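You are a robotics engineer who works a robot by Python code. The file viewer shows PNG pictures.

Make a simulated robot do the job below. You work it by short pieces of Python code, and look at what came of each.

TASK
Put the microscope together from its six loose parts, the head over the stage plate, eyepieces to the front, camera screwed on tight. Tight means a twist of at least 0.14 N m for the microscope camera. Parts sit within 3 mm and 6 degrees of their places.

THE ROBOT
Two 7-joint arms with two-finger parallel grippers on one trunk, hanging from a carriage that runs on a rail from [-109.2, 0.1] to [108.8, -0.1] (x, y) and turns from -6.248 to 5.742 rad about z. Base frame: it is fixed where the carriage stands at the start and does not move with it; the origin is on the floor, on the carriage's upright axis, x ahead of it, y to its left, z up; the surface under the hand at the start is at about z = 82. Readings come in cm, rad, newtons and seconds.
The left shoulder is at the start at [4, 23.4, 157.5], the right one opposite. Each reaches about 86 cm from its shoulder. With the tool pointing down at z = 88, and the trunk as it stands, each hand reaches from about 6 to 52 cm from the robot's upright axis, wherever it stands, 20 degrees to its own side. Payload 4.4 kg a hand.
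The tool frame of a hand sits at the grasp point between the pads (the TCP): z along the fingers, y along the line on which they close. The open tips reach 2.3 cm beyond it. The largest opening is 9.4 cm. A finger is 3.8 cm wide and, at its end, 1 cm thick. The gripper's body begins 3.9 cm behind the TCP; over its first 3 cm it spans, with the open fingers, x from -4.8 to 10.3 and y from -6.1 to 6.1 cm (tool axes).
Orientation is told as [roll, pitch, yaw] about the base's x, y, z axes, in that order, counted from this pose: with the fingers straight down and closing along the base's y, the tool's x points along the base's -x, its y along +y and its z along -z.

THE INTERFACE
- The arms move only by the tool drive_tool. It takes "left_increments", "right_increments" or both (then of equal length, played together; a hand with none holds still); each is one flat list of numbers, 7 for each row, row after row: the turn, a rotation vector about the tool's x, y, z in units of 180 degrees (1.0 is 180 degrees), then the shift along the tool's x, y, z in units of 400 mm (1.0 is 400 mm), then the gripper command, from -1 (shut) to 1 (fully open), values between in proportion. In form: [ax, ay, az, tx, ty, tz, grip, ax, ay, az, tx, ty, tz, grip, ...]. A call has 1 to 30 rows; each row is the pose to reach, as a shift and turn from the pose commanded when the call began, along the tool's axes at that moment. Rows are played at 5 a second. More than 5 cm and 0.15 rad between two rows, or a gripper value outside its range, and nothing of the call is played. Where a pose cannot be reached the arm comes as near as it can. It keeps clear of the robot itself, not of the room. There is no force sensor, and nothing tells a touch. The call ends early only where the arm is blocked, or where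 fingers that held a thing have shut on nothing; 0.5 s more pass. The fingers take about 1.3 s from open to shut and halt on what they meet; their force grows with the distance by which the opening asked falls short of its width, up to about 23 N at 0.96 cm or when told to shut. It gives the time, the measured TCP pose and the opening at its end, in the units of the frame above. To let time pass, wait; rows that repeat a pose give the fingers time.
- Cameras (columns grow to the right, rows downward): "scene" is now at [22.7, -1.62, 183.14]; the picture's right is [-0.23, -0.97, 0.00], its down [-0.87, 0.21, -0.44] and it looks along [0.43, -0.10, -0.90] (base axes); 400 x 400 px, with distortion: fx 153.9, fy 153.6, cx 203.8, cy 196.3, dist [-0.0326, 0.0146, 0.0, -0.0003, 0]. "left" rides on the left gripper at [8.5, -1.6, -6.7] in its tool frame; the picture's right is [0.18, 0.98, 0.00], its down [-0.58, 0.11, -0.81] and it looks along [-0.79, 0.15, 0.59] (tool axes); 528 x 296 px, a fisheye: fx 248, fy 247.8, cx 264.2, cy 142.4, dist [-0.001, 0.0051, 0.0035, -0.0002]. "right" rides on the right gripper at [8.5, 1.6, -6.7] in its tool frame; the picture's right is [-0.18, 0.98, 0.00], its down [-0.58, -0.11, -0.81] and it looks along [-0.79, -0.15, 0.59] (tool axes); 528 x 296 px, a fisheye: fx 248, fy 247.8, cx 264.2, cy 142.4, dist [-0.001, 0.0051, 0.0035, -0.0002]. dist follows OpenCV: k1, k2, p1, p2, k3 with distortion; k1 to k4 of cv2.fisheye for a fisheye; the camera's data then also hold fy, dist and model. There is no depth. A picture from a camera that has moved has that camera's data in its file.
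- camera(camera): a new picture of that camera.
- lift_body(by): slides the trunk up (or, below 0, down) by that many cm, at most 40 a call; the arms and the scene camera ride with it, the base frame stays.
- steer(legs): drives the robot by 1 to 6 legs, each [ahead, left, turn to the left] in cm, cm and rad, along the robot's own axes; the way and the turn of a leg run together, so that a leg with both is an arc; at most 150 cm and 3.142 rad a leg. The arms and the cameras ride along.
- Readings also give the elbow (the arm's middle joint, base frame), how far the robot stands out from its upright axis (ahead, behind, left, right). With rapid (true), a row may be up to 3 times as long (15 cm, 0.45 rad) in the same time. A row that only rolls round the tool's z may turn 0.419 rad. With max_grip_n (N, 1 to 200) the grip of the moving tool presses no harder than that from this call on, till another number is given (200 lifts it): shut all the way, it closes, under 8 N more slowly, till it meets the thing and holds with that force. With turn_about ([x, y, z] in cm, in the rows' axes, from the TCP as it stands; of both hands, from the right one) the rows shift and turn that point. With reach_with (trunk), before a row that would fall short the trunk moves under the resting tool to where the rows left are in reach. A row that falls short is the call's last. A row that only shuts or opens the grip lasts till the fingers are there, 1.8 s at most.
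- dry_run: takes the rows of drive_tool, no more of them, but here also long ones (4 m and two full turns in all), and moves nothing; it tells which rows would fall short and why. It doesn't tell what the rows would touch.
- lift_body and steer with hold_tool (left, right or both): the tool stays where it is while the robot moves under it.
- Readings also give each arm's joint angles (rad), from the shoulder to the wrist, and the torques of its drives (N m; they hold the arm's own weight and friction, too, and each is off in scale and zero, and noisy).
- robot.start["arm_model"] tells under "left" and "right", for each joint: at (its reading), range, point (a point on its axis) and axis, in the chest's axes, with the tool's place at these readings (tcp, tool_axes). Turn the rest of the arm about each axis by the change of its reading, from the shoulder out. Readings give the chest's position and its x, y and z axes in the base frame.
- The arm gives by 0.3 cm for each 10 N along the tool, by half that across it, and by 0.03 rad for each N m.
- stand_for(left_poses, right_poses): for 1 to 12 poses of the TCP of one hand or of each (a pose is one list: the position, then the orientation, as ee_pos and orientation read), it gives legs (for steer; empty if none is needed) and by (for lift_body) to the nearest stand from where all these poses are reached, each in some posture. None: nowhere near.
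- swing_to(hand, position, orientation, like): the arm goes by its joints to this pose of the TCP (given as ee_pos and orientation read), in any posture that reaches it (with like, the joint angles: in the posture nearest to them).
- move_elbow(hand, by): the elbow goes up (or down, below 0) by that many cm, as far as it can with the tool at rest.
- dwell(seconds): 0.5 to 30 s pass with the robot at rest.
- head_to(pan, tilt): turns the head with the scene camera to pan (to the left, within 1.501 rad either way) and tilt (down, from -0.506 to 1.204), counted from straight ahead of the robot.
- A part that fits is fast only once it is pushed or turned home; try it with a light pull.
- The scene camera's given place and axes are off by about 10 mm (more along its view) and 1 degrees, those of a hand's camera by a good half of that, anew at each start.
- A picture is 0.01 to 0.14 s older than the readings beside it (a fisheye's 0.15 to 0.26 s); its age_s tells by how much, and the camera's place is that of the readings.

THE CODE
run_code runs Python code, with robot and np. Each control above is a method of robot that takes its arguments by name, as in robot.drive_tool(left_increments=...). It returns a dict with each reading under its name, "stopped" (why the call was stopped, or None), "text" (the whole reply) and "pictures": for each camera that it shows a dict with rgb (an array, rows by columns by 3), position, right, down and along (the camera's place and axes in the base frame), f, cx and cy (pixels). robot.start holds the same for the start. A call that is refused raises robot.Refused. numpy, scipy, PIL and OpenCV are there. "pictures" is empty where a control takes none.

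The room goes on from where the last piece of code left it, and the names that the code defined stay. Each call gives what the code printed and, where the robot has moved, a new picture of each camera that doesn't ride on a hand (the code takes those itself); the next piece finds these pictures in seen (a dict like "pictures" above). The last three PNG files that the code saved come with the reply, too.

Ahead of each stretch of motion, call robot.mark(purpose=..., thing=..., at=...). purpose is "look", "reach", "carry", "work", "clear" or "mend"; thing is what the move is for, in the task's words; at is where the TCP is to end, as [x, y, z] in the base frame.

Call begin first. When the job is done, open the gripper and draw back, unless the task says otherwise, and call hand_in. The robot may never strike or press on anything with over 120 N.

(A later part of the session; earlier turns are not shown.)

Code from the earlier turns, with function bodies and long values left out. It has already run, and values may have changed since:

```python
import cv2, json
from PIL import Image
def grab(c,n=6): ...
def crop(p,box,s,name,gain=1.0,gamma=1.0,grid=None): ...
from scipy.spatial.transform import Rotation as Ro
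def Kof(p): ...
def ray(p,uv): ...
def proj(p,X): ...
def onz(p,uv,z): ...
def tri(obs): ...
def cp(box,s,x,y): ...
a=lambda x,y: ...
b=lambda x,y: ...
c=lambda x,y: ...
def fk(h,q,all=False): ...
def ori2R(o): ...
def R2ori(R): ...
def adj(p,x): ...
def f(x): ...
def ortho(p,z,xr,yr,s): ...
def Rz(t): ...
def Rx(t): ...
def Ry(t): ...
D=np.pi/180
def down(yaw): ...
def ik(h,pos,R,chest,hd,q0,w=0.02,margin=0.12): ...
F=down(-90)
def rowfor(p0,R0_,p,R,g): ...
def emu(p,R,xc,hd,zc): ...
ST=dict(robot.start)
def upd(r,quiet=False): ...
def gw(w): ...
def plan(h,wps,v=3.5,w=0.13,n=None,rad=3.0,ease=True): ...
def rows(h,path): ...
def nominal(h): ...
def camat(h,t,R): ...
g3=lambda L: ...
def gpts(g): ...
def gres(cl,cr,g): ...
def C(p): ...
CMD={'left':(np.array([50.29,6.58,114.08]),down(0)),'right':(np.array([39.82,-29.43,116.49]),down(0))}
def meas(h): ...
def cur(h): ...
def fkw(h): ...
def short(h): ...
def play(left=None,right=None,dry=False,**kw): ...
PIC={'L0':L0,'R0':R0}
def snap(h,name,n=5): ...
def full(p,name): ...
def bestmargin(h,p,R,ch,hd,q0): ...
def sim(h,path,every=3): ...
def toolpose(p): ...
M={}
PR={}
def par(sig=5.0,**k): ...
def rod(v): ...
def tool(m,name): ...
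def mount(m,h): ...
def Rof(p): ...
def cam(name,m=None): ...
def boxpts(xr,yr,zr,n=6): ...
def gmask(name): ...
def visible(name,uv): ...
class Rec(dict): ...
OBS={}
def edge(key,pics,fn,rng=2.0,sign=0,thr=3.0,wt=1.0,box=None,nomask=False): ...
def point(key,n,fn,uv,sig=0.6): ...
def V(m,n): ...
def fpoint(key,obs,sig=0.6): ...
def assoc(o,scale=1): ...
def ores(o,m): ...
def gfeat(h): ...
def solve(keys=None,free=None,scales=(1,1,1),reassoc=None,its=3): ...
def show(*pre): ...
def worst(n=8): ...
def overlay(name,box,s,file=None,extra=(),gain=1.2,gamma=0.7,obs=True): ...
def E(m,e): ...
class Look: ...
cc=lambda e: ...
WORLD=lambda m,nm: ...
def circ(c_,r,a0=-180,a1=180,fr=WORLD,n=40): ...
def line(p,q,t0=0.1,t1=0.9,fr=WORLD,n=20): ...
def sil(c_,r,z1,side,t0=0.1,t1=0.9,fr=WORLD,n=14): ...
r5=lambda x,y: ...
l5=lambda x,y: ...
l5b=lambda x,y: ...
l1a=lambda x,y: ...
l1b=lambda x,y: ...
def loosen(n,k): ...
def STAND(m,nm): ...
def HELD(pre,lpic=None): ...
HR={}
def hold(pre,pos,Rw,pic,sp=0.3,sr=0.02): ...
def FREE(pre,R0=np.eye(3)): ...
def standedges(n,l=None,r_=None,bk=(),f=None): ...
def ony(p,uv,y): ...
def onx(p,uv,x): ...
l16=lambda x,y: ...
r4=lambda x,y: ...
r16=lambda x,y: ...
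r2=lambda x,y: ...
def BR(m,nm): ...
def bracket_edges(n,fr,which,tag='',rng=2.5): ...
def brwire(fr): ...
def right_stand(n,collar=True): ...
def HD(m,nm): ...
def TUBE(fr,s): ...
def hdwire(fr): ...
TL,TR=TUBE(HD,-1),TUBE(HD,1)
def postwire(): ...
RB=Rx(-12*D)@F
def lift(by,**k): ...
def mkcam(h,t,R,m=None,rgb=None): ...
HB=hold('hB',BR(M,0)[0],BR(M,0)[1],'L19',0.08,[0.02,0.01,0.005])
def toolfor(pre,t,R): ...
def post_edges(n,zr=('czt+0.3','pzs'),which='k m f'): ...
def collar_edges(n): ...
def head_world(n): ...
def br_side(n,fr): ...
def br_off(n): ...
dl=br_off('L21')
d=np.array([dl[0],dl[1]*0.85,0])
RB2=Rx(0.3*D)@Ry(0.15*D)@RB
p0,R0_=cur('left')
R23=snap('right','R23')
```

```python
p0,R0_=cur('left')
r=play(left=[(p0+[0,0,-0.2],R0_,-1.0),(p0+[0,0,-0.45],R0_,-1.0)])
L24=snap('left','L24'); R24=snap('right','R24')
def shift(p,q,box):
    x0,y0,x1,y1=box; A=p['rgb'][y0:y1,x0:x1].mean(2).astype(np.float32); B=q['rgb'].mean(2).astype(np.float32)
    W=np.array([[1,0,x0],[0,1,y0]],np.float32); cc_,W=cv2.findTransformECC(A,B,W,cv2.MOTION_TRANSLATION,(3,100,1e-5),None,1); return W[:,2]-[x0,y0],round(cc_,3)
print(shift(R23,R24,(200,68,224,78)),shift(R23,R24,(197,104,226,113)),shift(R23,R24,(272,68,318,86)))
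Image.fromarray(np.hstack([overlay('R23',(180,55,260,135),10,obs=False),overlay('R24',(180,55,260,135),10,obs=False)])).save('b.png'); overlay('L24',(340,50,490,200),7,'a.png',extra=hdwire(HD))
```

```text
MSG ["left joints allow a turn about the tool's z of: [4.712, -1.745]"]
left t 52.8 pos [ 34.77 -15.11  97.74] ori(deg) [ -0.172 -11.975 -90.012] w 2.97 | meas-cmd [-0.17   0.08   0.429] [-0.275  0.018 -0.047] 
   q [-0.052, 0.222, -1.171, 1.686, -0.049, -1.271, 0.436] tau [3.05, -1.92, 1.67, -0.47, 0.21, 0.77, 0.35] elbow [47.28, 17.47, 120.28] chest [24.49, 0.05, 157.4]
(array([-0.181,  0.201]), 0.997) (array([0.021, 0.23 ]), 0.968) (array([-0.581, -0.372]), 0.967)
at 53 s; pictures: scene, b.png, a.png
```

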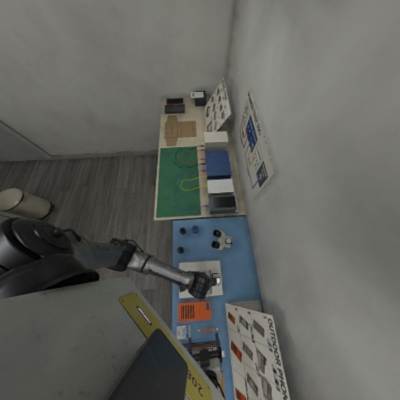

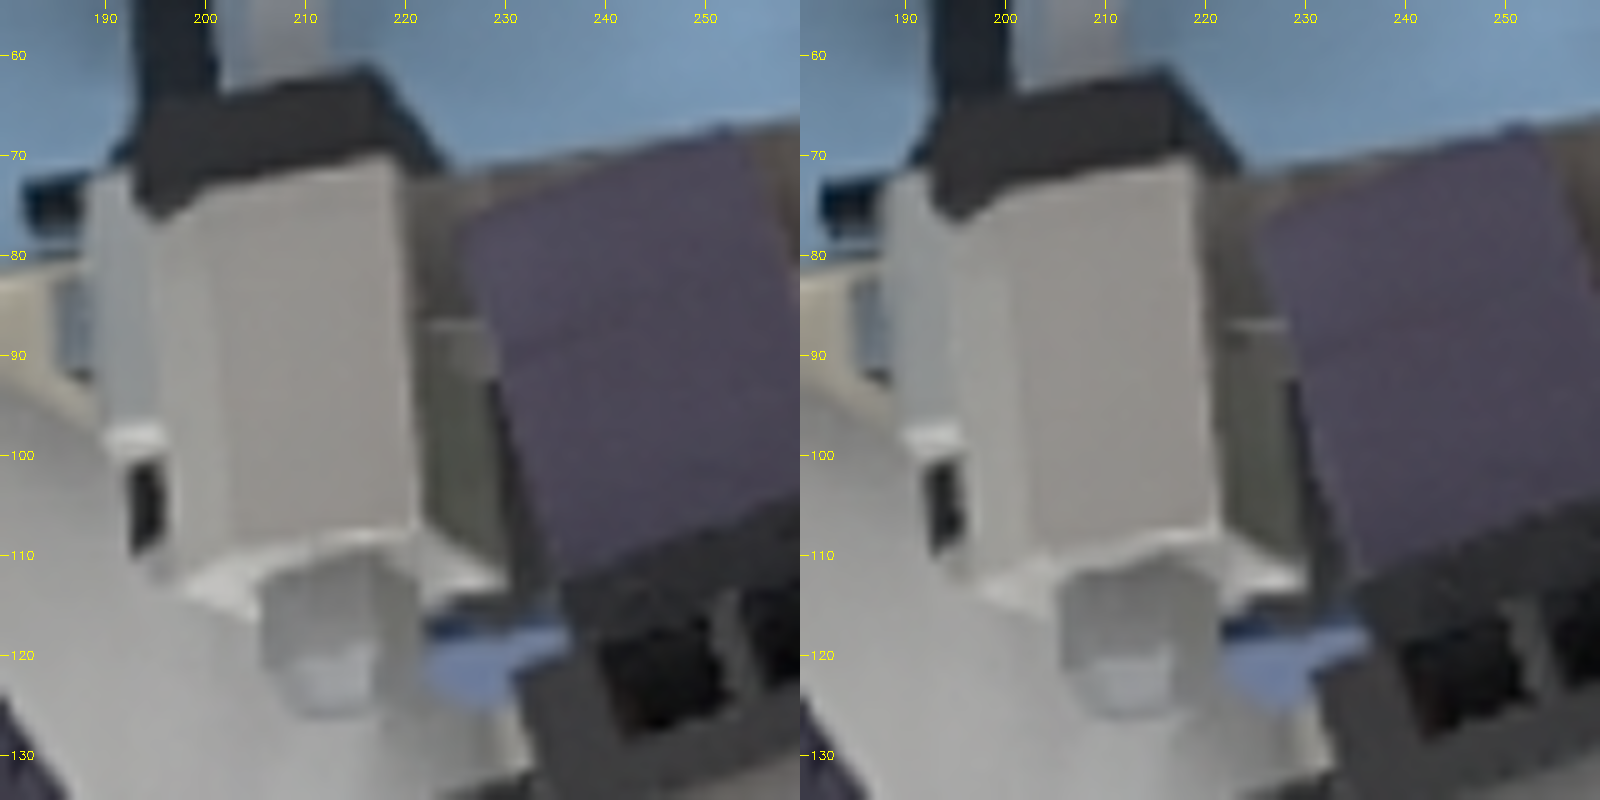

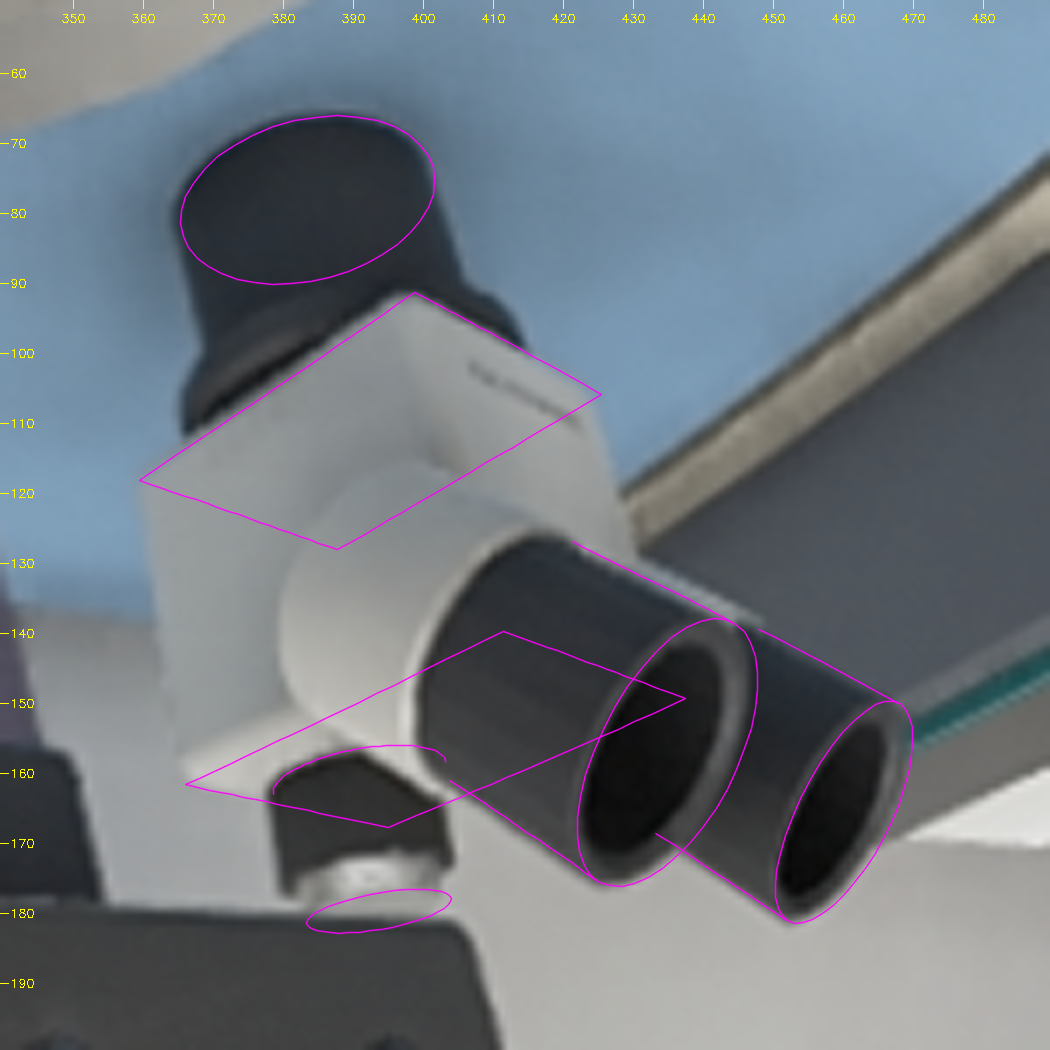

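```python
p0,R0_=cur('left')
r=play(left=[(np.array([p0[0],p0[1],z]),R0_,-1.0) for z in(97.8,98.15,98.3)])
R25=snap('right','R25')
print(shift(R24,R25,(200,68,224,78)),shift(R24,R25,(197,104,226,113)),shift(R24,R25,(272,68,318,86)),'ref',shift(R24,R25,(190,0,225,28)))
```

```text
MSG ["left joints allow a turn about the tool's z of: [4.712, -1.745]"]
left t 53.7 pos [ 34.86 -15.19  98.08] ori(deg) [ -0.057 -11.402 -90.012] w 2.96 | meas-cmd [-0.08  0.   -0.22] [ 0.298 -0.094 -0.024] 
   q [-0.051, 0.222, -1.169, 1.693, -0.042, -1.288, 0.431] tau [4.26, -4.98, 2.19, 5.65, -0.02, 0.63, 0.31] elbow [47.28, 17.47, 120.28] chest [24.47, 0.02, 157.36]
(array([0.507, 0.134]), 0.994) (array([0.53 , 0.124]), 0.96) (array([0.875, 0.519]), 0.945) ref (array([ 0.619, -0.018]), 0.995)
at 54 s; pictures: scene
```

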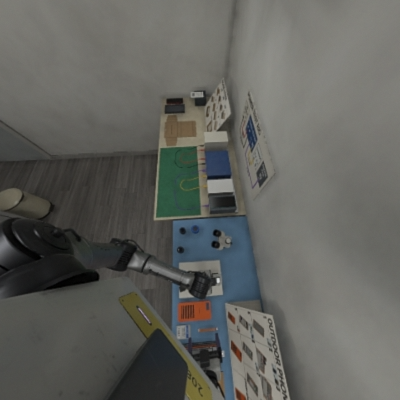

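```python
p0,R0_=cur('left')
r=play(left=[(np.array([p0[0],p0[1],z]),R0_,-1.0) for z in(97.9,97.5,97.15)])
R26=snap('right','R26')
robot.mark(purpose='clear',thing='head holder',at=[35.5,-11,105])
r=play(left=[(np.array([p0[0]-0.08,p0[1]+0.04,97.75]),R0_,-1.0),(np.array([p0[0]-0.08,p0[1]+0.04,97.75]),R0_,gw(5.0))])
r=play(left=plan('left',[((34.9,-14.6,101.5),R0_,gw(6.0)),((38,-11.5,106),Rx(-2*D)@down(-93),gw(8.4))],v=2.5))
L27=snap('left','L27'); R27=snap('right','R27'); loosen('L27',3); loosen('R27',3)
par(bqx=34.87,bqy=-8.57,bqz=94.92,bqa=(0,0.02),bqb=(0,0.015),bqc=(0,0.03)); BQ=FREE('bq')
overlay('L27',(0,0,528,200),3,'a.png',extra=brwire(BQ)); overlay('R27',(170,45,350,135),8,'b.png',extra=brwire(BQ)[:3])
par(thr=2.15,thd=5.6)
hx=[circ('0,0,-thd','thr',-90,90,TL),circ('0,0,-2.9','thr',-90,90,TL),circ('0,0,4.2','3.3',-120,120,HD),circ('0,0,4.9','3.3',-120,120,HD)]
loosen('L24',2)
Image.fromarray(np.hstack([overlay('L24',(350,60,450,180),7,extra=hx,obs=False),overlay('R2',(260,0,360,120),7,extra=hx,obs=False)])).save('c.png')
```

```text
MSG ["left joints allow a turn about the tool's z of: [4.712, -1.745]"]
left t 54.6 pos [ 34.75 -15.18  97.73] ori(deg) [  0.    -11.803 -90.012] w 2.95 | meas-cmd [-0.19  0.01  0.58] [-0.103 -0.15  -0.012] 
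   q [-0.052, 0.22, -1.169, 1.682, -0.049, -1.272, 0.435] tau [3.13, -1.26, 1.37, -0.94, 0.38, 1.05, 0.3] elbow [47.42, 17.32, 120.52] chest [24.5, 0.05, 157.42]
MSG ["left joints allow a turn about the tool's z of: [4.712, -1.745]"]
left t 55.4 pos [ 34.84 -15.28  97.49] ori(deg) [  0.    -11.803 -90.012] w 4.99 | meas-cmd [-0.02 -0.13 -0.26] [-0.103 -0.15  -0.012] 
   q [-0.052, 0.22, -1.169, 1.677, -0.049, -1.267, 0.433] tau [1.77, -2.94, 0.78, 3.97, 0.23, 0.25, 0.35] elbow [47.42, 17.32, 120.52] chest [24.47, 0.0, 157.36]
MSG ["left joints allow a turn about the tool's z of: [4.712, -2.094]"]
left t 57.1 pos [ 37.84 -11.51 105.77] ori(deg) [  0.115  -2.063 -92.762] w 8.39 | meas-cmd [-0.16 -0.01 -0.23] [-0.066 -0.007  0.24 ] 
   q [-0.031, 0.311, -1.14, 1.993, 0.086, -1.663, 0.363] tau [3.17, -1.57, 1.21, 4.16, 0.14, 0.03, 0.34] elbow [50.91, 19.21, 120.95] chest [24.47, 0.0, 157.38]
at 57 s; pictures: scene, a.png, b.png, c.png
```

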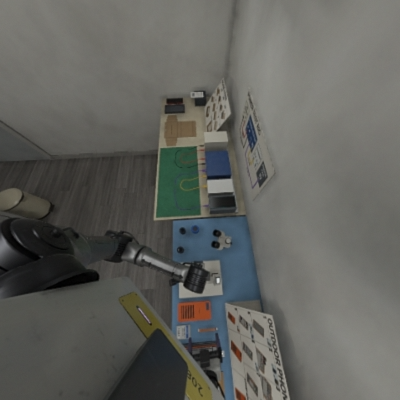

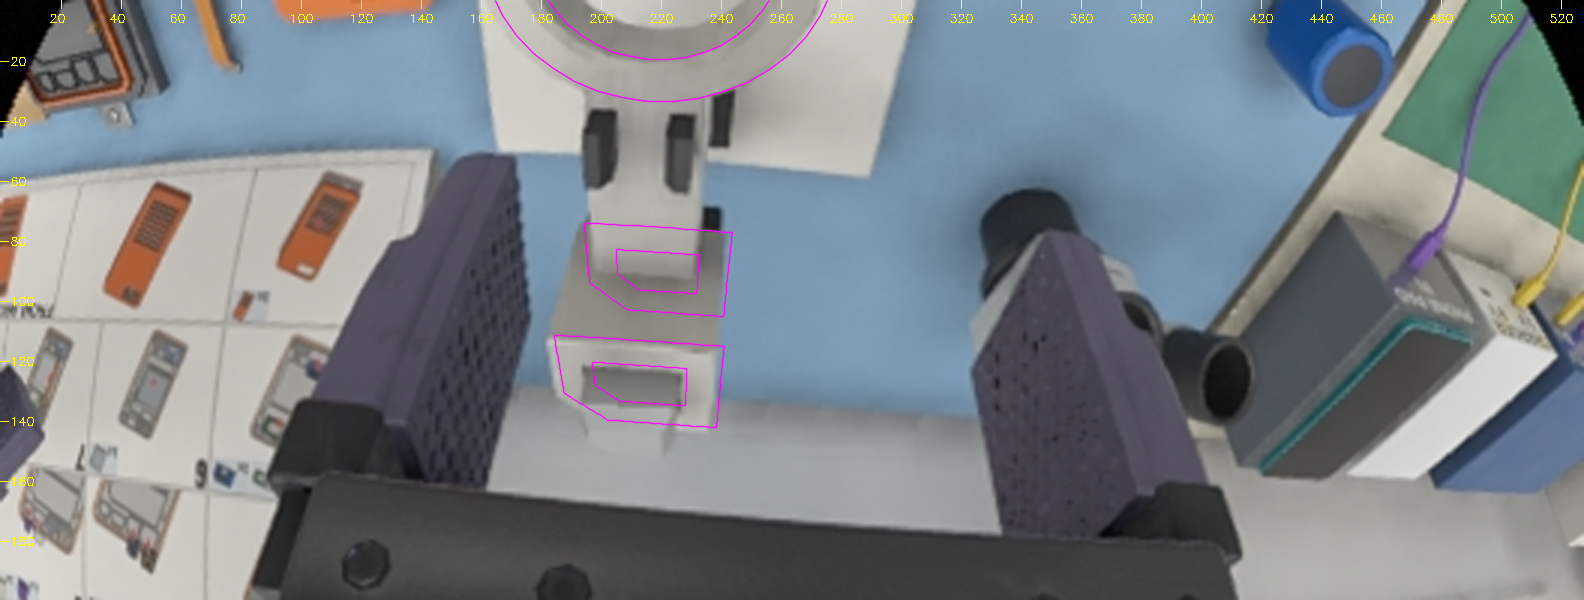

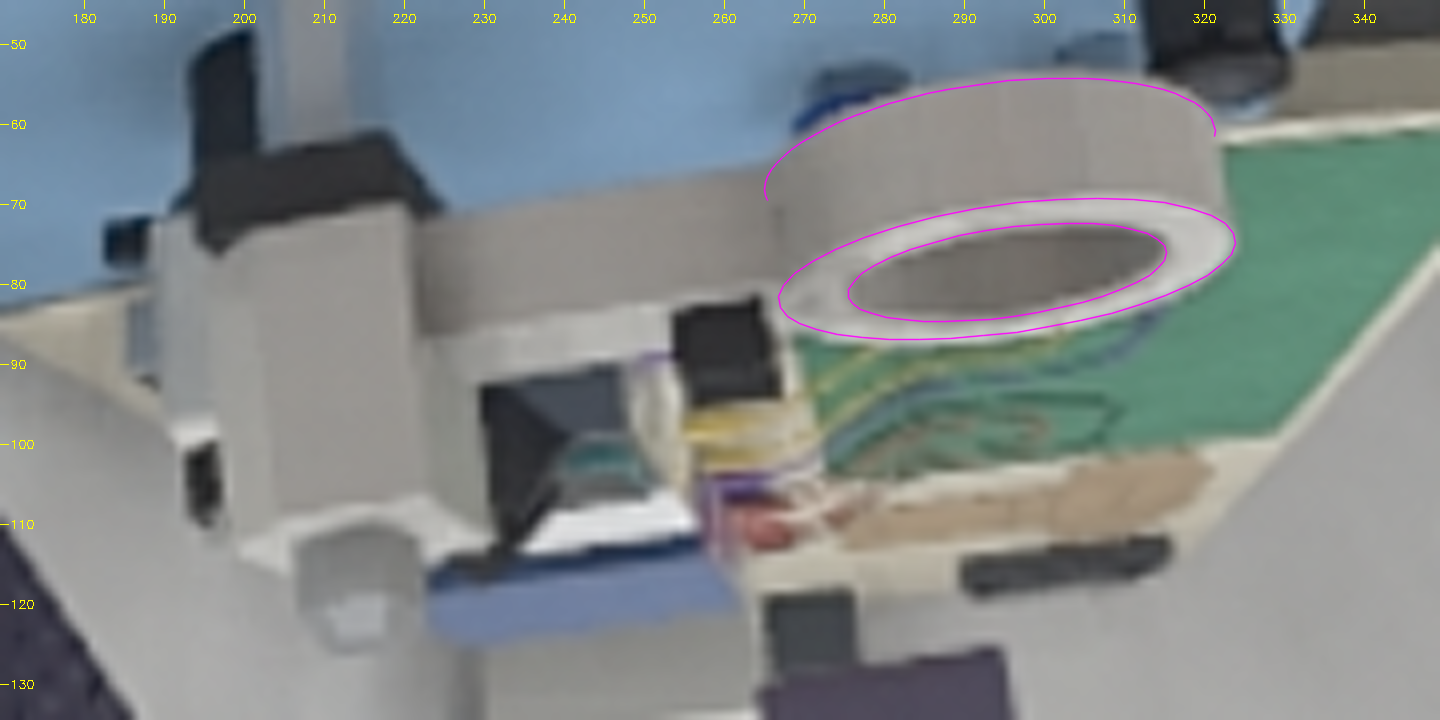

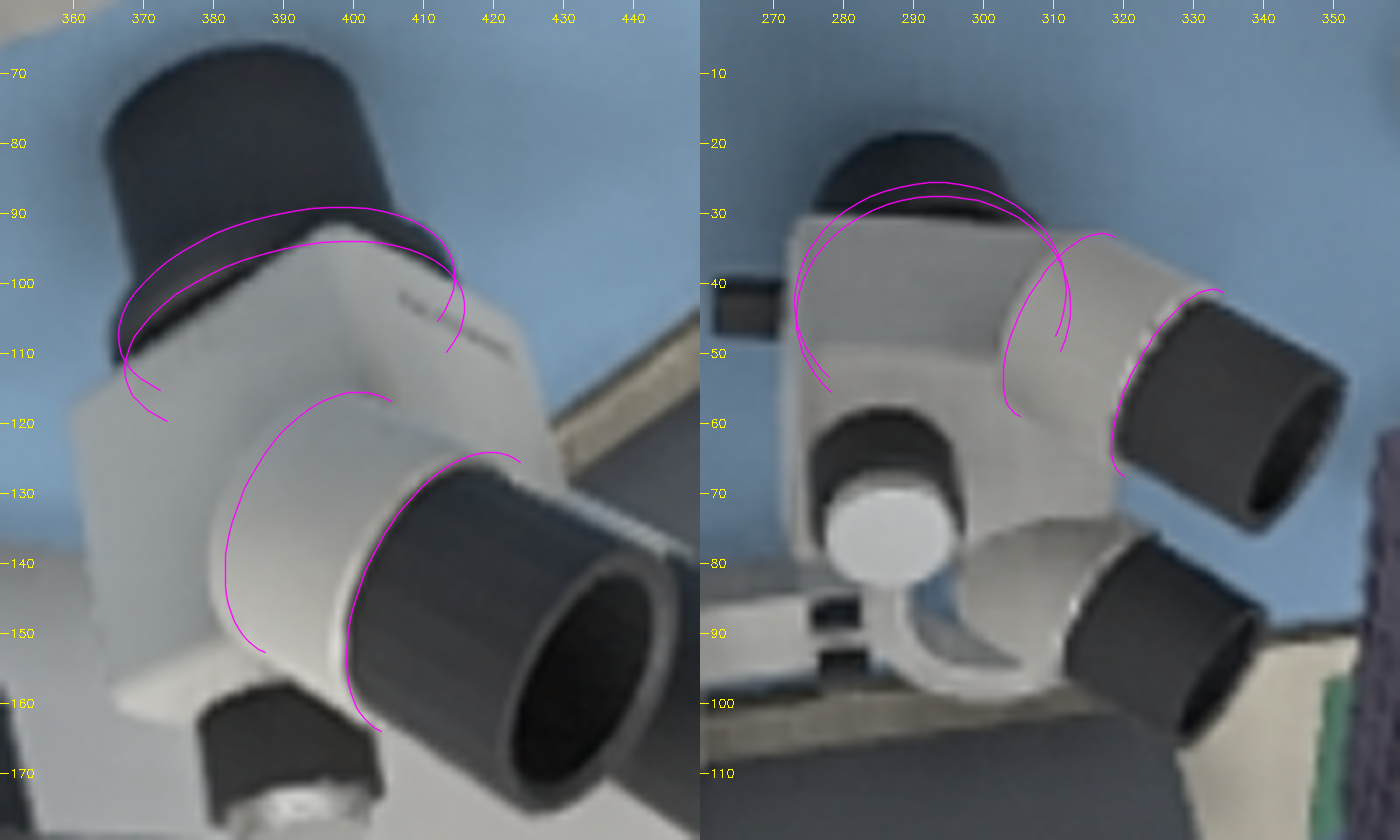

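```python
CMD['left']=(CMD['left'][0]+[-0.1,0,-0.22],CMD['left'][1])
loosen('L27',6)
right_stand('R27'); collar_edges('R27')
standedges('L27',(0.02,0.3),(0.02,0.3),[(0.03,0.25),(0.65,0.97)]); edge('cm_top','L27',circ('cmx,cmy,cmz','cmr'),1.5,wt=0.5)
point('P1','L27',lambda m,o,nm:V(m,'P1')[None],cp((0,0),3,1381,133),1.2)
bracket_edges('L27',BQ,'ri a_l s_f a_s s_l s_r','q',3); bracket_edges('R27',BQ,'ri ro_near ro_far a_l s_vl s_l','q',1.5)
edge('bs_3','R27',line('-aw,-4,0','-aw,-9,0',fr=BQ),2,thr=6)
head_world('L24'); del OBS[('hd_pb','L24')]
edge('hd_bot','L24',circ('0,0,0','hr',-70,70,HD),2.5,thr=10)
for s in(-1,1): edge(f'hd_s{s}','L24',sil('0,0,0.4','hr','2.8',s,fr=HD),2.5,thr=10)
edge('hd_tli','L24 L21',circ('0,0,0','tri_',fr=TL),2,sign=-1,thr=6); edge('hd_tri','L24 L21',circ('0,0,0','tri_',fr=TR),2,sign=-1,thr=6)
par(flz=4.1,flr=3.35,bzc=4.9)
edge('hd_fl1','L24 L1 L3',circ('0,0,flz','flr',60,85,HD,12),2,thr=10); edge('hd_fl2','L24',circ('0,0,flz','flr',-85,-60,HD,12),2,thr=10)
solve(scales=(1.5,1.2,1),reassoc=lambda k:k[1] in('L27','R27','L24','L21') or 'fl' in k[0],its=2); show('bq','hd','hr','t','fl','py','cz','rh','ri','s'); worst(6)
t,R=HD(M,0); RH=R@F; TH=t+R@[0,-2.05,10.45]; print(TH,R2ori(RH)/D)
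robot.mark(purpose='reach',thing='head',at=TH.round(1).tolist())
pl=plan('left',[((49,-19,105),None,None),(TH+[0,0,10],RH,None),(TH+[0,0,7],RH,None)],v=3.2); pl.insert(-1,((pl[-2][0]*0.25+pl[-1][0]*0.75),RH,pl[-1][2]))
if play(left=pl,dry=True):
    r=play(left=pl); L28=snap('left','L28'); loosen('L28',3)
    overlay('L28',(0,0,528,200),3,'a.png',extra=hdwire(HD))
```

```text
cost 688.7 params 289
right0=0.000±0.004  right1=0.008±0.004  right2=0.010±0.001  right3=0.104±0.022  right4=-0.194±0.037  right5=0.061±0.051  sx=34.872±0.031  sy=-8.606±0.032  sa=-0.003±0.001  czt=94.824±0.072  czb=93.492±0.048  ri=2.687±0.009  rh=2.051±0.023  sw=2.328±0.007  sf=-9.621±0.023  sk=-13.521±0.036  sh=4.777±0.025  hdx=53.369±0.031  hdy=-26.357±0.042  hda=-0.222±0.003  hr=2.649±0.012  py=-1.806±0.024  tr=1.281±0.012  tz=13.716±0.035  tux=3.107±0.016  tuy=5.761±0.030  tuz=14.120±0.032  tua=0.775±0.009  tro=1.905±0.008  tri_=1.507±0.014  rightF=-0.001±0.002  rightU=0.020±0.979  rightV=-1.191±0.888  rightK=-0.000±0.002  rightA=-0.000±0.001  bqx=34.896±0.062  bqy=-8.608±0.049  bqz=94.910±0.058  bqa=-0.012±0.003  bqb=-0.014±0.004  bqc=-0.003±0.003  thr=2.150±0.000  thd=5.600±0.000  flz=4.288±0.141  flr=3.362±0.048
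[(12.9, ('brq_ri', 'R27'), 38), (12.4, ('br_ro_far1', 'L21'), 12), (11.0, ('brh_ro_far1', 'L19'), 12), (10.6, ('br_ri', 'L16'), 40), (10.2, ('pq2', 'L10'), 40), (9.7, ('pq2', 'L11'), 40)]
[ 52.918 -28.357  92.52 ] [   0.       0.    -102.706]
dry 11 every row is in reach
MSG ["left joints allow a turn about the tool's z of: [3.491, -2.094]"]
left t 59.8 pos [ 53.1  -28.4   99.71] ori(deg) [  -0.057   -0.115 -102.445] w 8.39 | meas-cmd [ 0.182 -0.043  0.19 ] [-0.099  0.081  0.261] 
   q [0.38, 0.122, -1.004, 1.304, 0.389, -1.426, -0.079] tau [12.28, -2.76, 3.78, 3.37, 0.23, 0.08, 0.33] elbow [56.39, 3.41, 123.13] chest [24.47, 0.0, 157.39]
at 60 s; pictures: scene, a.png
```

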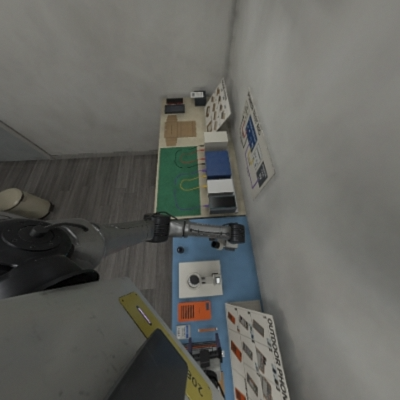

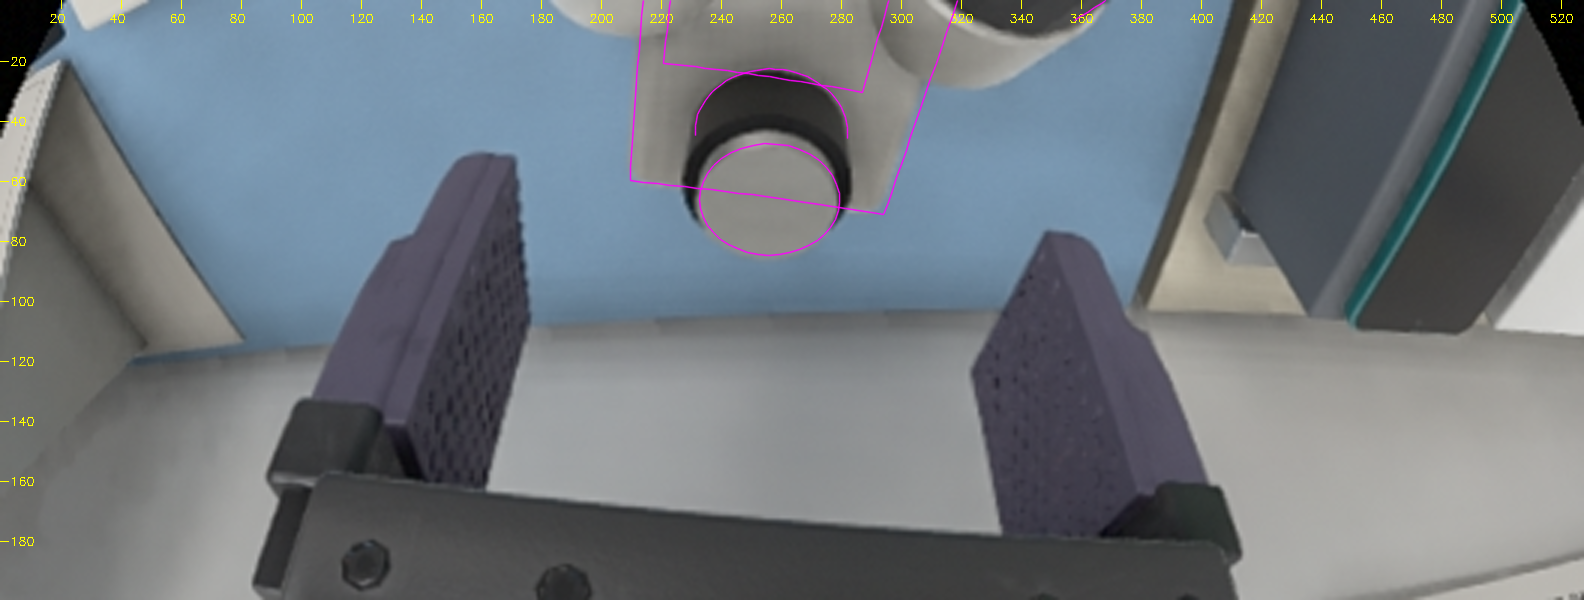

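```python
par(hsw=2.8,hsk=-3.45)
def head_top(n,fr,tag='',rng=2):
    edge(tag+'hd_pt',n,circ('0,py,tz','tr',70,290,fr=fr),rng,thr=6); edge(tag+'hd_pb',n,circ('0,py,bz1','pr',-70,70,fr=fr),rng,sign=-1,thr=8)
    edge(tag+'hd_pm',n,circ('0,py,pz','tr',-70,70,fr=fr),rng,sign=1,thr=8)
    for s in(-1,1):
        edge(tag+f'hd_p{s}',n,sil('0,py,11.4','pr','12.9',s,fr=fr),rng,thr=10)
        edge(tag+f'hd_e{s}',n,line(f'{s}*hsw,-0.3,11.1',f'{s}*hsw,-3,11.1',fr=fr),rng,thr=8)
        edge(tag+f'hd_k{s}',n,line(f'{s}*2.0,hsk,11.1',f'{s}*2.5,hsk,11.1',fr=fr,n=8),rng,thr=8)
head_top('L28',HD); standedges('L28',None,None,[(0.75,0.97)])
solve(scales=(1.3,1),reassoc=lambda k:k[1] in('L28',),its=2); show('hd','hs','t','p'); worst(4)
t,R=HD(M,0); RH=R@F; TH=t+R@[0,-2.05,10.45]
tt,RR=tool(M,'L28'); off=tt-cur('left')[0]; print(off,Ro.from_matrix(RR@RH.T).as_rotvec()/D,R2ori(RH)/D)
def settle(pl,k=0.3): 
    return pl[:-1]+[(pl[-2][0]*k+pl[-1][0]*(1-k),pl[-1][1],pl[-1][2]),pl[-1]]
r=play(left=plan('left',[(TH-off*0.8,Rz(-0.15*D)@RH,None)],v=2.0))
L29=snap('left','L29'); loosen('L29',3)
overlay('L29',(0,0,528,200),3,'a.png',extra=hdwire(HD))
```

```text
cost 702.4 params 298
plx=50.175±0.026  ply=-10.297±0.033  plz=82.675±0.052  plr=2.885±0.008  pqx=34.853±0.033  pqy=-8.590±0.036  pqz=84.663±0.051  pqa=-0.003±0.005  pqb=0.003±0.006  pqc=-0.000±0.010  hdx=53.367±0.030  hdy=-26.356±0.042  hda=-0.222±0.003  py=-1.807±0.024  pr=1.580±0.010  tr=1.282±0.009  tz=13.723±0.034  pz=13.225±0.047  tux=3.108±0.016  tuy=5.759±0.030  tuz=14.119±0.032  tua=0.775±0.009  tro=1.905±0.008  tri_=1.508±0.014  pw=1.308±0.008  pf=-10.591±0.022  pk=-12.396±0.024  pzt=101.700±0.000  pzs=101.000±0.001  thr=2.150±0.000  thd=5.600±0.000  hsw=2.860±0.022  hsk=-3.477±0.045
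[(13.0, ('brq_ri', 'R27'), 38), (12.4, ('br_ro_far1', 'L21'), 12), (11.0, ('brh_ro_far1', 'L19'), 12), (10.5, ('br_ri', 'L16'), 40)]
[ 0.168 -0.031  0.087] [-0.072  0.083  0.316] [   0.       0.    -102.743]
MSG ["left joints allow a turn about the tool's z of: [3.316, -2.094]"]
left t 61.5 pos [ 52.93 -28.28  92.43] ori(deg) [  -0.057    0.    -103.075] w 8.39 | meas-cmd [ 0.15   0.05  -0.024] [ 0.013  0.056 -0.182] 
   q [0.387, 0.033, -1.018, 0.984, 0.374, -1.194, -0.152] tau [12.38, -3.94, 3.0, 2.67, 0.16, -0.04, 0.39] elbow [53.81, 0.78, 123.53] chest [24.47, 0.0, 157.39]
at 61 s; pictures: scene, a.png
```

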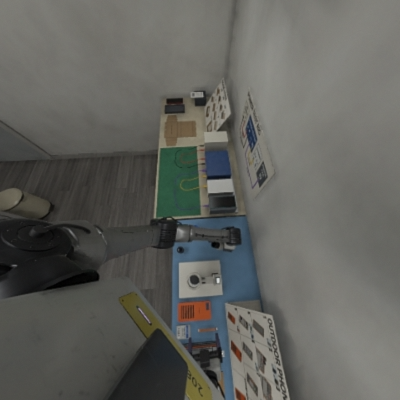

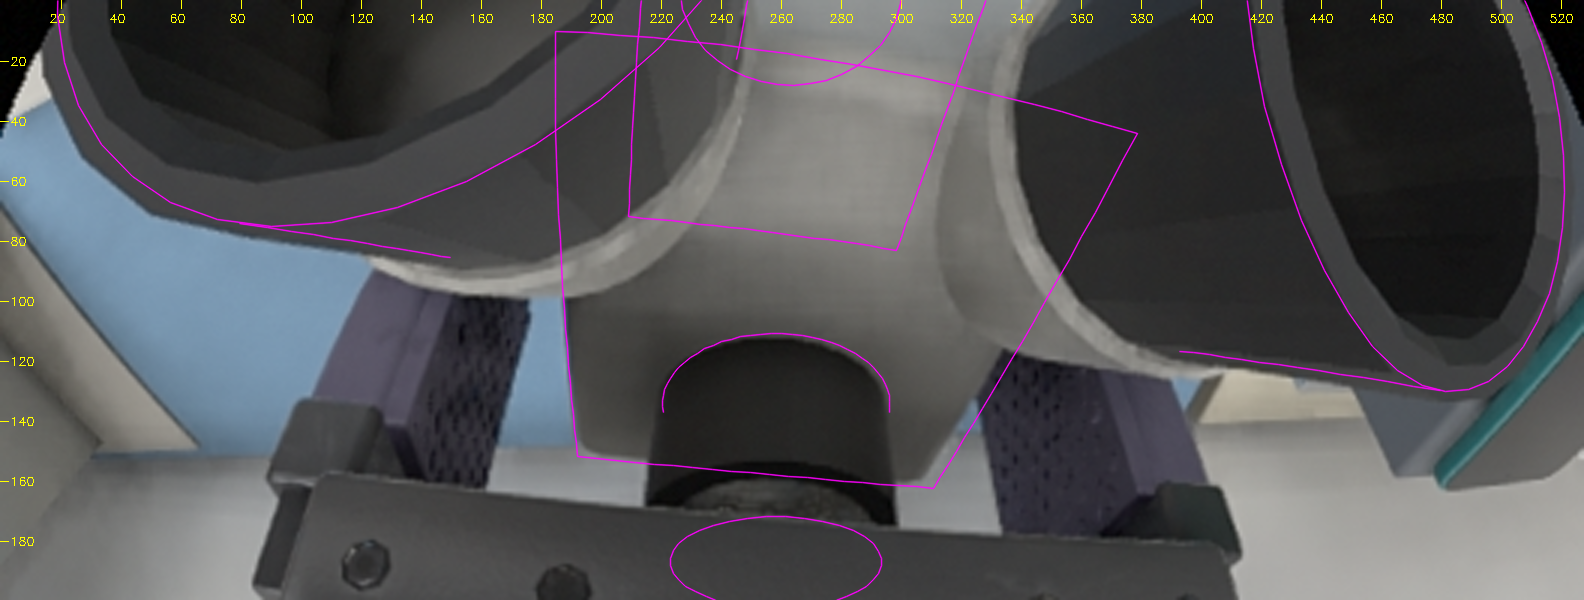

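```python
p0,R0_=cur('left')
r=play(left=[(p0,R0_,-1.0)])
L30=snap('left','L30'); loosen('L30',2)
if 5.3<ST['left_width']<6.1:
    robot.mark(purpose='carry',thing='head',at=[34.9,-10.6,103.1])
    r=play(left=plan('left',[(p0+[0,0,4],None,None)],n=4))
    L31=snap('left','L31'); loosen('L31',3)
    print(shift(L30,L31,(215,100,300,135)),shift(L30,L31,(325,40,380,110)),shift(L30,L31,(190,30,255,95)))
    Image.fromarray(np.vstack([overlay('L30',(0,0,528,190),3,extra=hdwire(HD)),overlay('L31',(0,0,528,190),3)])).save('a.png')
```

```text
MSG ["left joints allow a turn about the tool's z of: [3.316, -2.094]"]
left t 63.0 pos [ 52.89 -28.38  92.61] ori(deg) [  -0.057    0.    -102.961] w 5.8 | meas-cmd [ 0.11  -0.05   0.156] [ 0.013  0.056 -0.067] 
   q [0.387, 0.033, -1.016, 0.986, 0.374, -1.194, -0.148] tau [13.47, -2.96, 3.76, 2.55, -0.03, 0.02, 0.3] elbow [53.81, 0.78, 123.53] chest [24.45, 0.0, 157.39]
MSG ["left joints allow a turn about the tool's z of: [3.491, -2.094]"]
left t 64.9 pos [ 52.93 -28.33  96.44] ori(deg) [   0.057   -0.344 -102.846] w 5.8 | meas-cmd [ 0.15   0.    -0.014] [-0.348  0.021  0.048] 
   q [0.374, 0.089, -1.007, 1.182, 0.372, -1.326, -0.112] tau [16.08, -5.53, 5.0, 5.49, 0.38, -0.11, 0.26] elbow [55.25, 2.59, 123.11] chest [24.45, 0.01, 157.38]
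(array([ 0.379, -0.151]), 0.992) (array([ 0.01, -0.29]), 0.998) (array([ 0.298, -0.375]), 0.993)
at 65 s; pictures: scene, a.png
```

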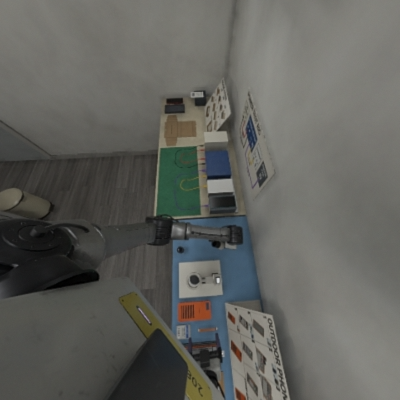

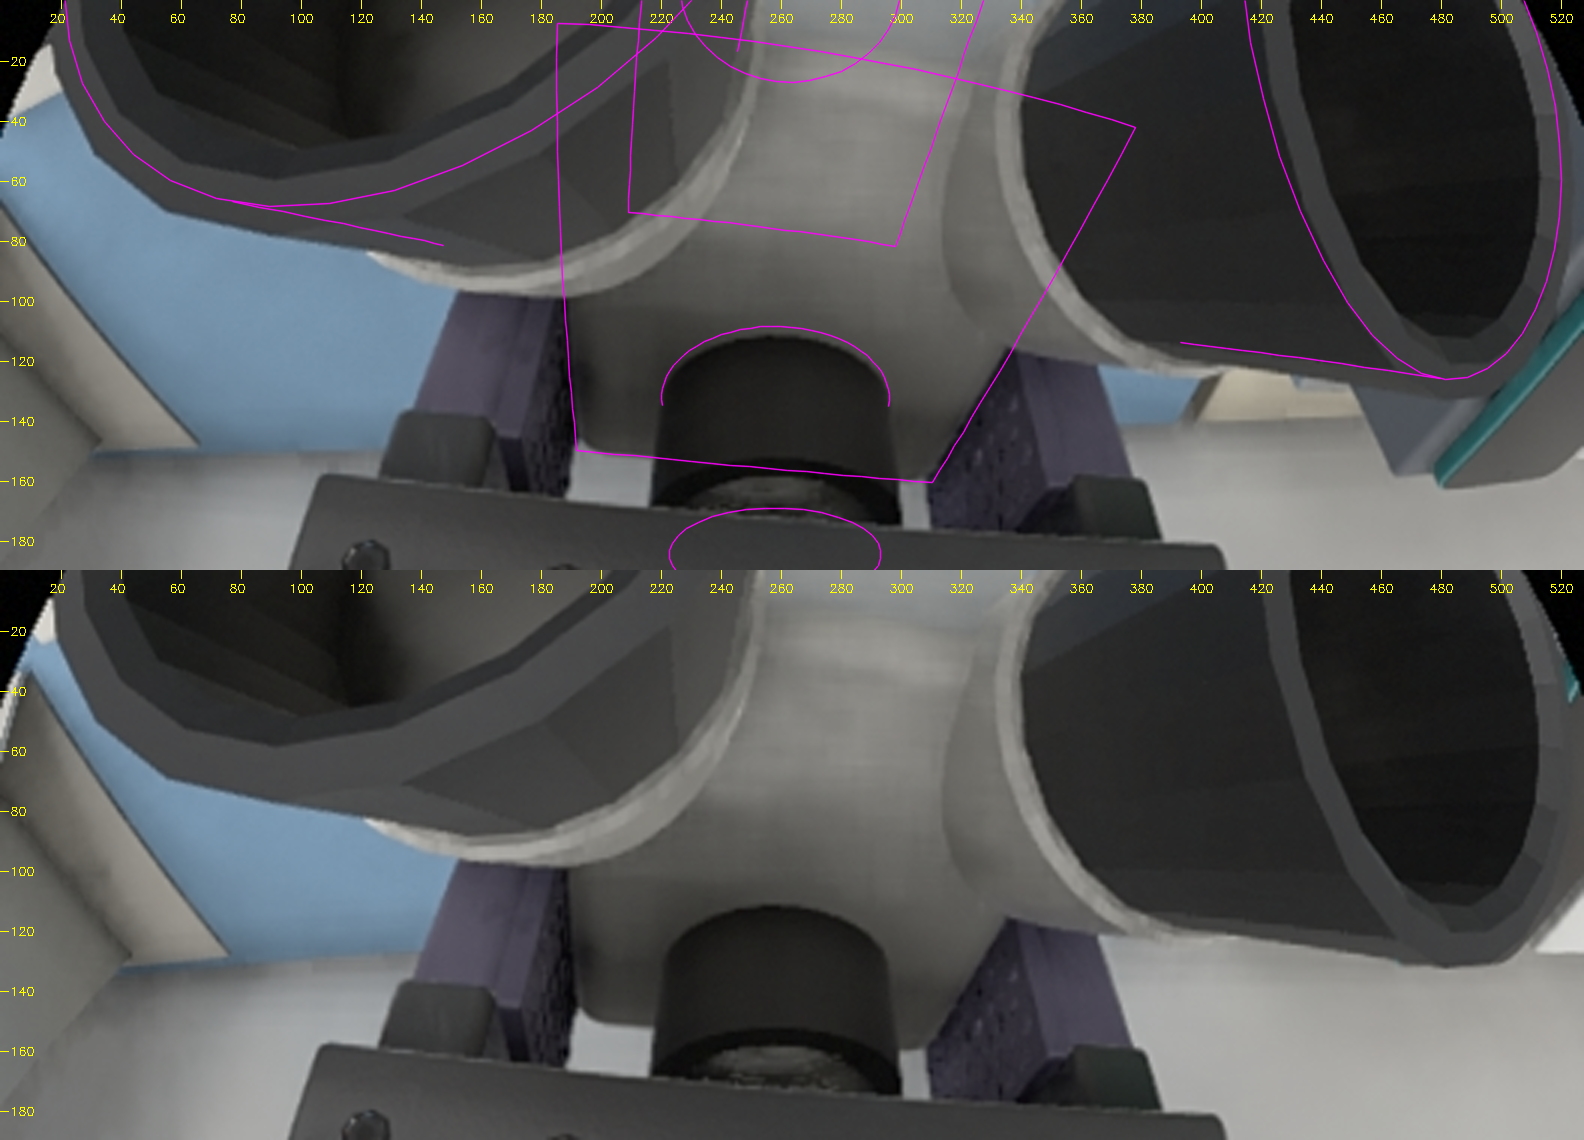

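```python
def head_near(n,fr,tag,rng=3):
    l_,r_=TUBE(fr,-1),TUBE(fr,1)
    edge(tag+'pb',n,circ('0,py,bz1','pr',-70,70,fr=fr),rng,sign=-1,thr=5)
    for s in(-1,1):
        edge(tag+f'p{s}',n,sil('0,py,11.4','pr','12.7',s,fr=fr),rng,thr=5)
        edge(tag+f'k{s}',n,line(f'{s}*2.25,hsk,11.1',f'{s}*2.5,hsk,11.1',fr=fr,n=8),rng,thr=8,wt=0.5)
    edge(tag+'tl',n,circ('0,0,-tbd','tro',-40,40,l_),rng*1.5,sign=-1,thr=8,wt=0.25,nomask=True); edge(tag+'tr',n,circ('0,0,-tbd','tro',-50,50,r_),rng*1.5,sign=-1,thr=8,wt=0.25,nomask=True)
    edge(tag+'tri',n,circ('0,0,0','tri_',fr=r_),rng*1.5,sign=-1,thr=5,wt=0.2,nomask=True)
par(tbd=(2.95,0.3))
head_near('L29',HD,'hn_',3)
solve(scales=(1.3,1),reassoc=lambda k:k[1] in('L29',),its=2)
HH=hold('hH',*HD(M,0),'L29',[0.08,0.12,0.06],[0.004,0.004,0.01])
head_near('L31',HH,'hh_',3)
solve(scales=(1.3,1),reassoc=lambda k:k[1] in('L29','L31'),its=2); show('hH','tb','L29','tu'); worst(4)
print('in hand',Ro.from_matrix(F@HR['hH']@rod([M['hHa'],M['hHb'],M['hHc']])).as_rotvec()/D)
tq,Rq=BQ(M,0); ring=tq+Rq@[0,0,M['rh']]; print('ring',ring)
Tg,Rg=toolfor('hH',ring+[0,0,0.8],Rx(-0.3*D)@Rz(-0.15*D)); print(Tg,R2ori(Rg)/D)
pl=settle(plan('left',[((47,-14,Tg[2]+0.7),Rg,None),(Tg+[0,0,1.0],Rg,None),(Tg,Rg,None)],v=3.0,rad=4))
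sim('left',pl,5)
if play(left=pl,dry=True):
    r=play(left=pl); L32=snap('left','L32'); R32=snap('right','R32'); loosen('L32',2); loosen('R32',3)
    print(shift(L31,L32,(215,100,300,135)),shift(L31,L32,(325,40,380,110)))
    overlay('L32',(0,0,528,230),3,'a.png',extra=brwire(BQ)); overlay('R32',(180,45,380,200),7,'b.png',extra=brwire(BQ)[:3]+hdwire(HH))
```

```text
cost 715.2 params 305
cost 725.5 params 317
tux=3.105±0.014  tuy=5.753±0.028  tuz=14.105±0.029  tua=0.776±0.007  L29_0=-0.001±0.003  L29_1=-0.000±0.003  L29_2=0.001±0.003  L29_3=0.070±0.030  L29_4=0.048±0.036  L29_5=-0.036±0.035  tbd=2.880±0.050  hHx=1.975±0.047  hHy=0.002±0.043  hHz=10.453±0.040  hHa=-0.000±0.003  hHb=0.001±0.003  hHc=-0.002±0.005
[(13.0, ('brq_ri', 'R27'), 38), (12.4, ('br_ro_far1', 'L21'), 12), (11.0, ('brh_ro_far1', 'L19'), 12), (10.4, ('br_ri', 'L16'), 40)]
in hand [-0.029  0.043  0.133]
ring [34.867 -8.582 96.971]
[ 34.848 -10.508 108.233] [  0.044  -0.271 -90.283]
0 [ 52.402 -27.393  97.27 ] [ 0.354  0.112 -1.006  1.254  0.364 -1.371 -0.08 ] 0.0 [ 55.363   3.818 122.778]
5 [ 48.325 -17.284 106.073] [ 0.142  0.317 -0.975  1.873  0.295 -1.68   0.197] 0.0 [ 55.587  14.648 121.6  ]
10 [ 37.495 -11.268 109.168] [-0.038  0.285 -1.122  2.087  0.088 -1.808  0.394] 0.0 [ 49.806  18.721 120.622]
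13 [ 34.848 -10.508 108.233] [-0.071  0.264 -1.169  2.058  0.034 -1.784  0.424] 0.0 [ 48.25   19.127 120.479]
dry 14 every row is in reach
MSG ["left joints allow a turn about the tool's z of: [4.887, -2.094]"]
left t 68.6 pos [ 34.82 -10.57 108.17] ori(deg) [ -0.115  -0.057 -90.069] w 5.8 | meas-cmd [-0.028 -0.062 -0.063] [0.214 0.158 0.213] 
   q [-0.063, 0.265, -1.18, 2.054, 0.044, -1.782, 0.442] tau [3.18, -3.4, 1.21, 7.16, 0.33, -0.14, 0.38] elbow [48.74, 18.83, 120.26] chest [24.46, 0.01, 157.37]
(array([-0.758, -0.607]), 0.969) (array([0.612, 1.793]), 0.949)
at 69 s; pictures: scene, a.png, b.png
```

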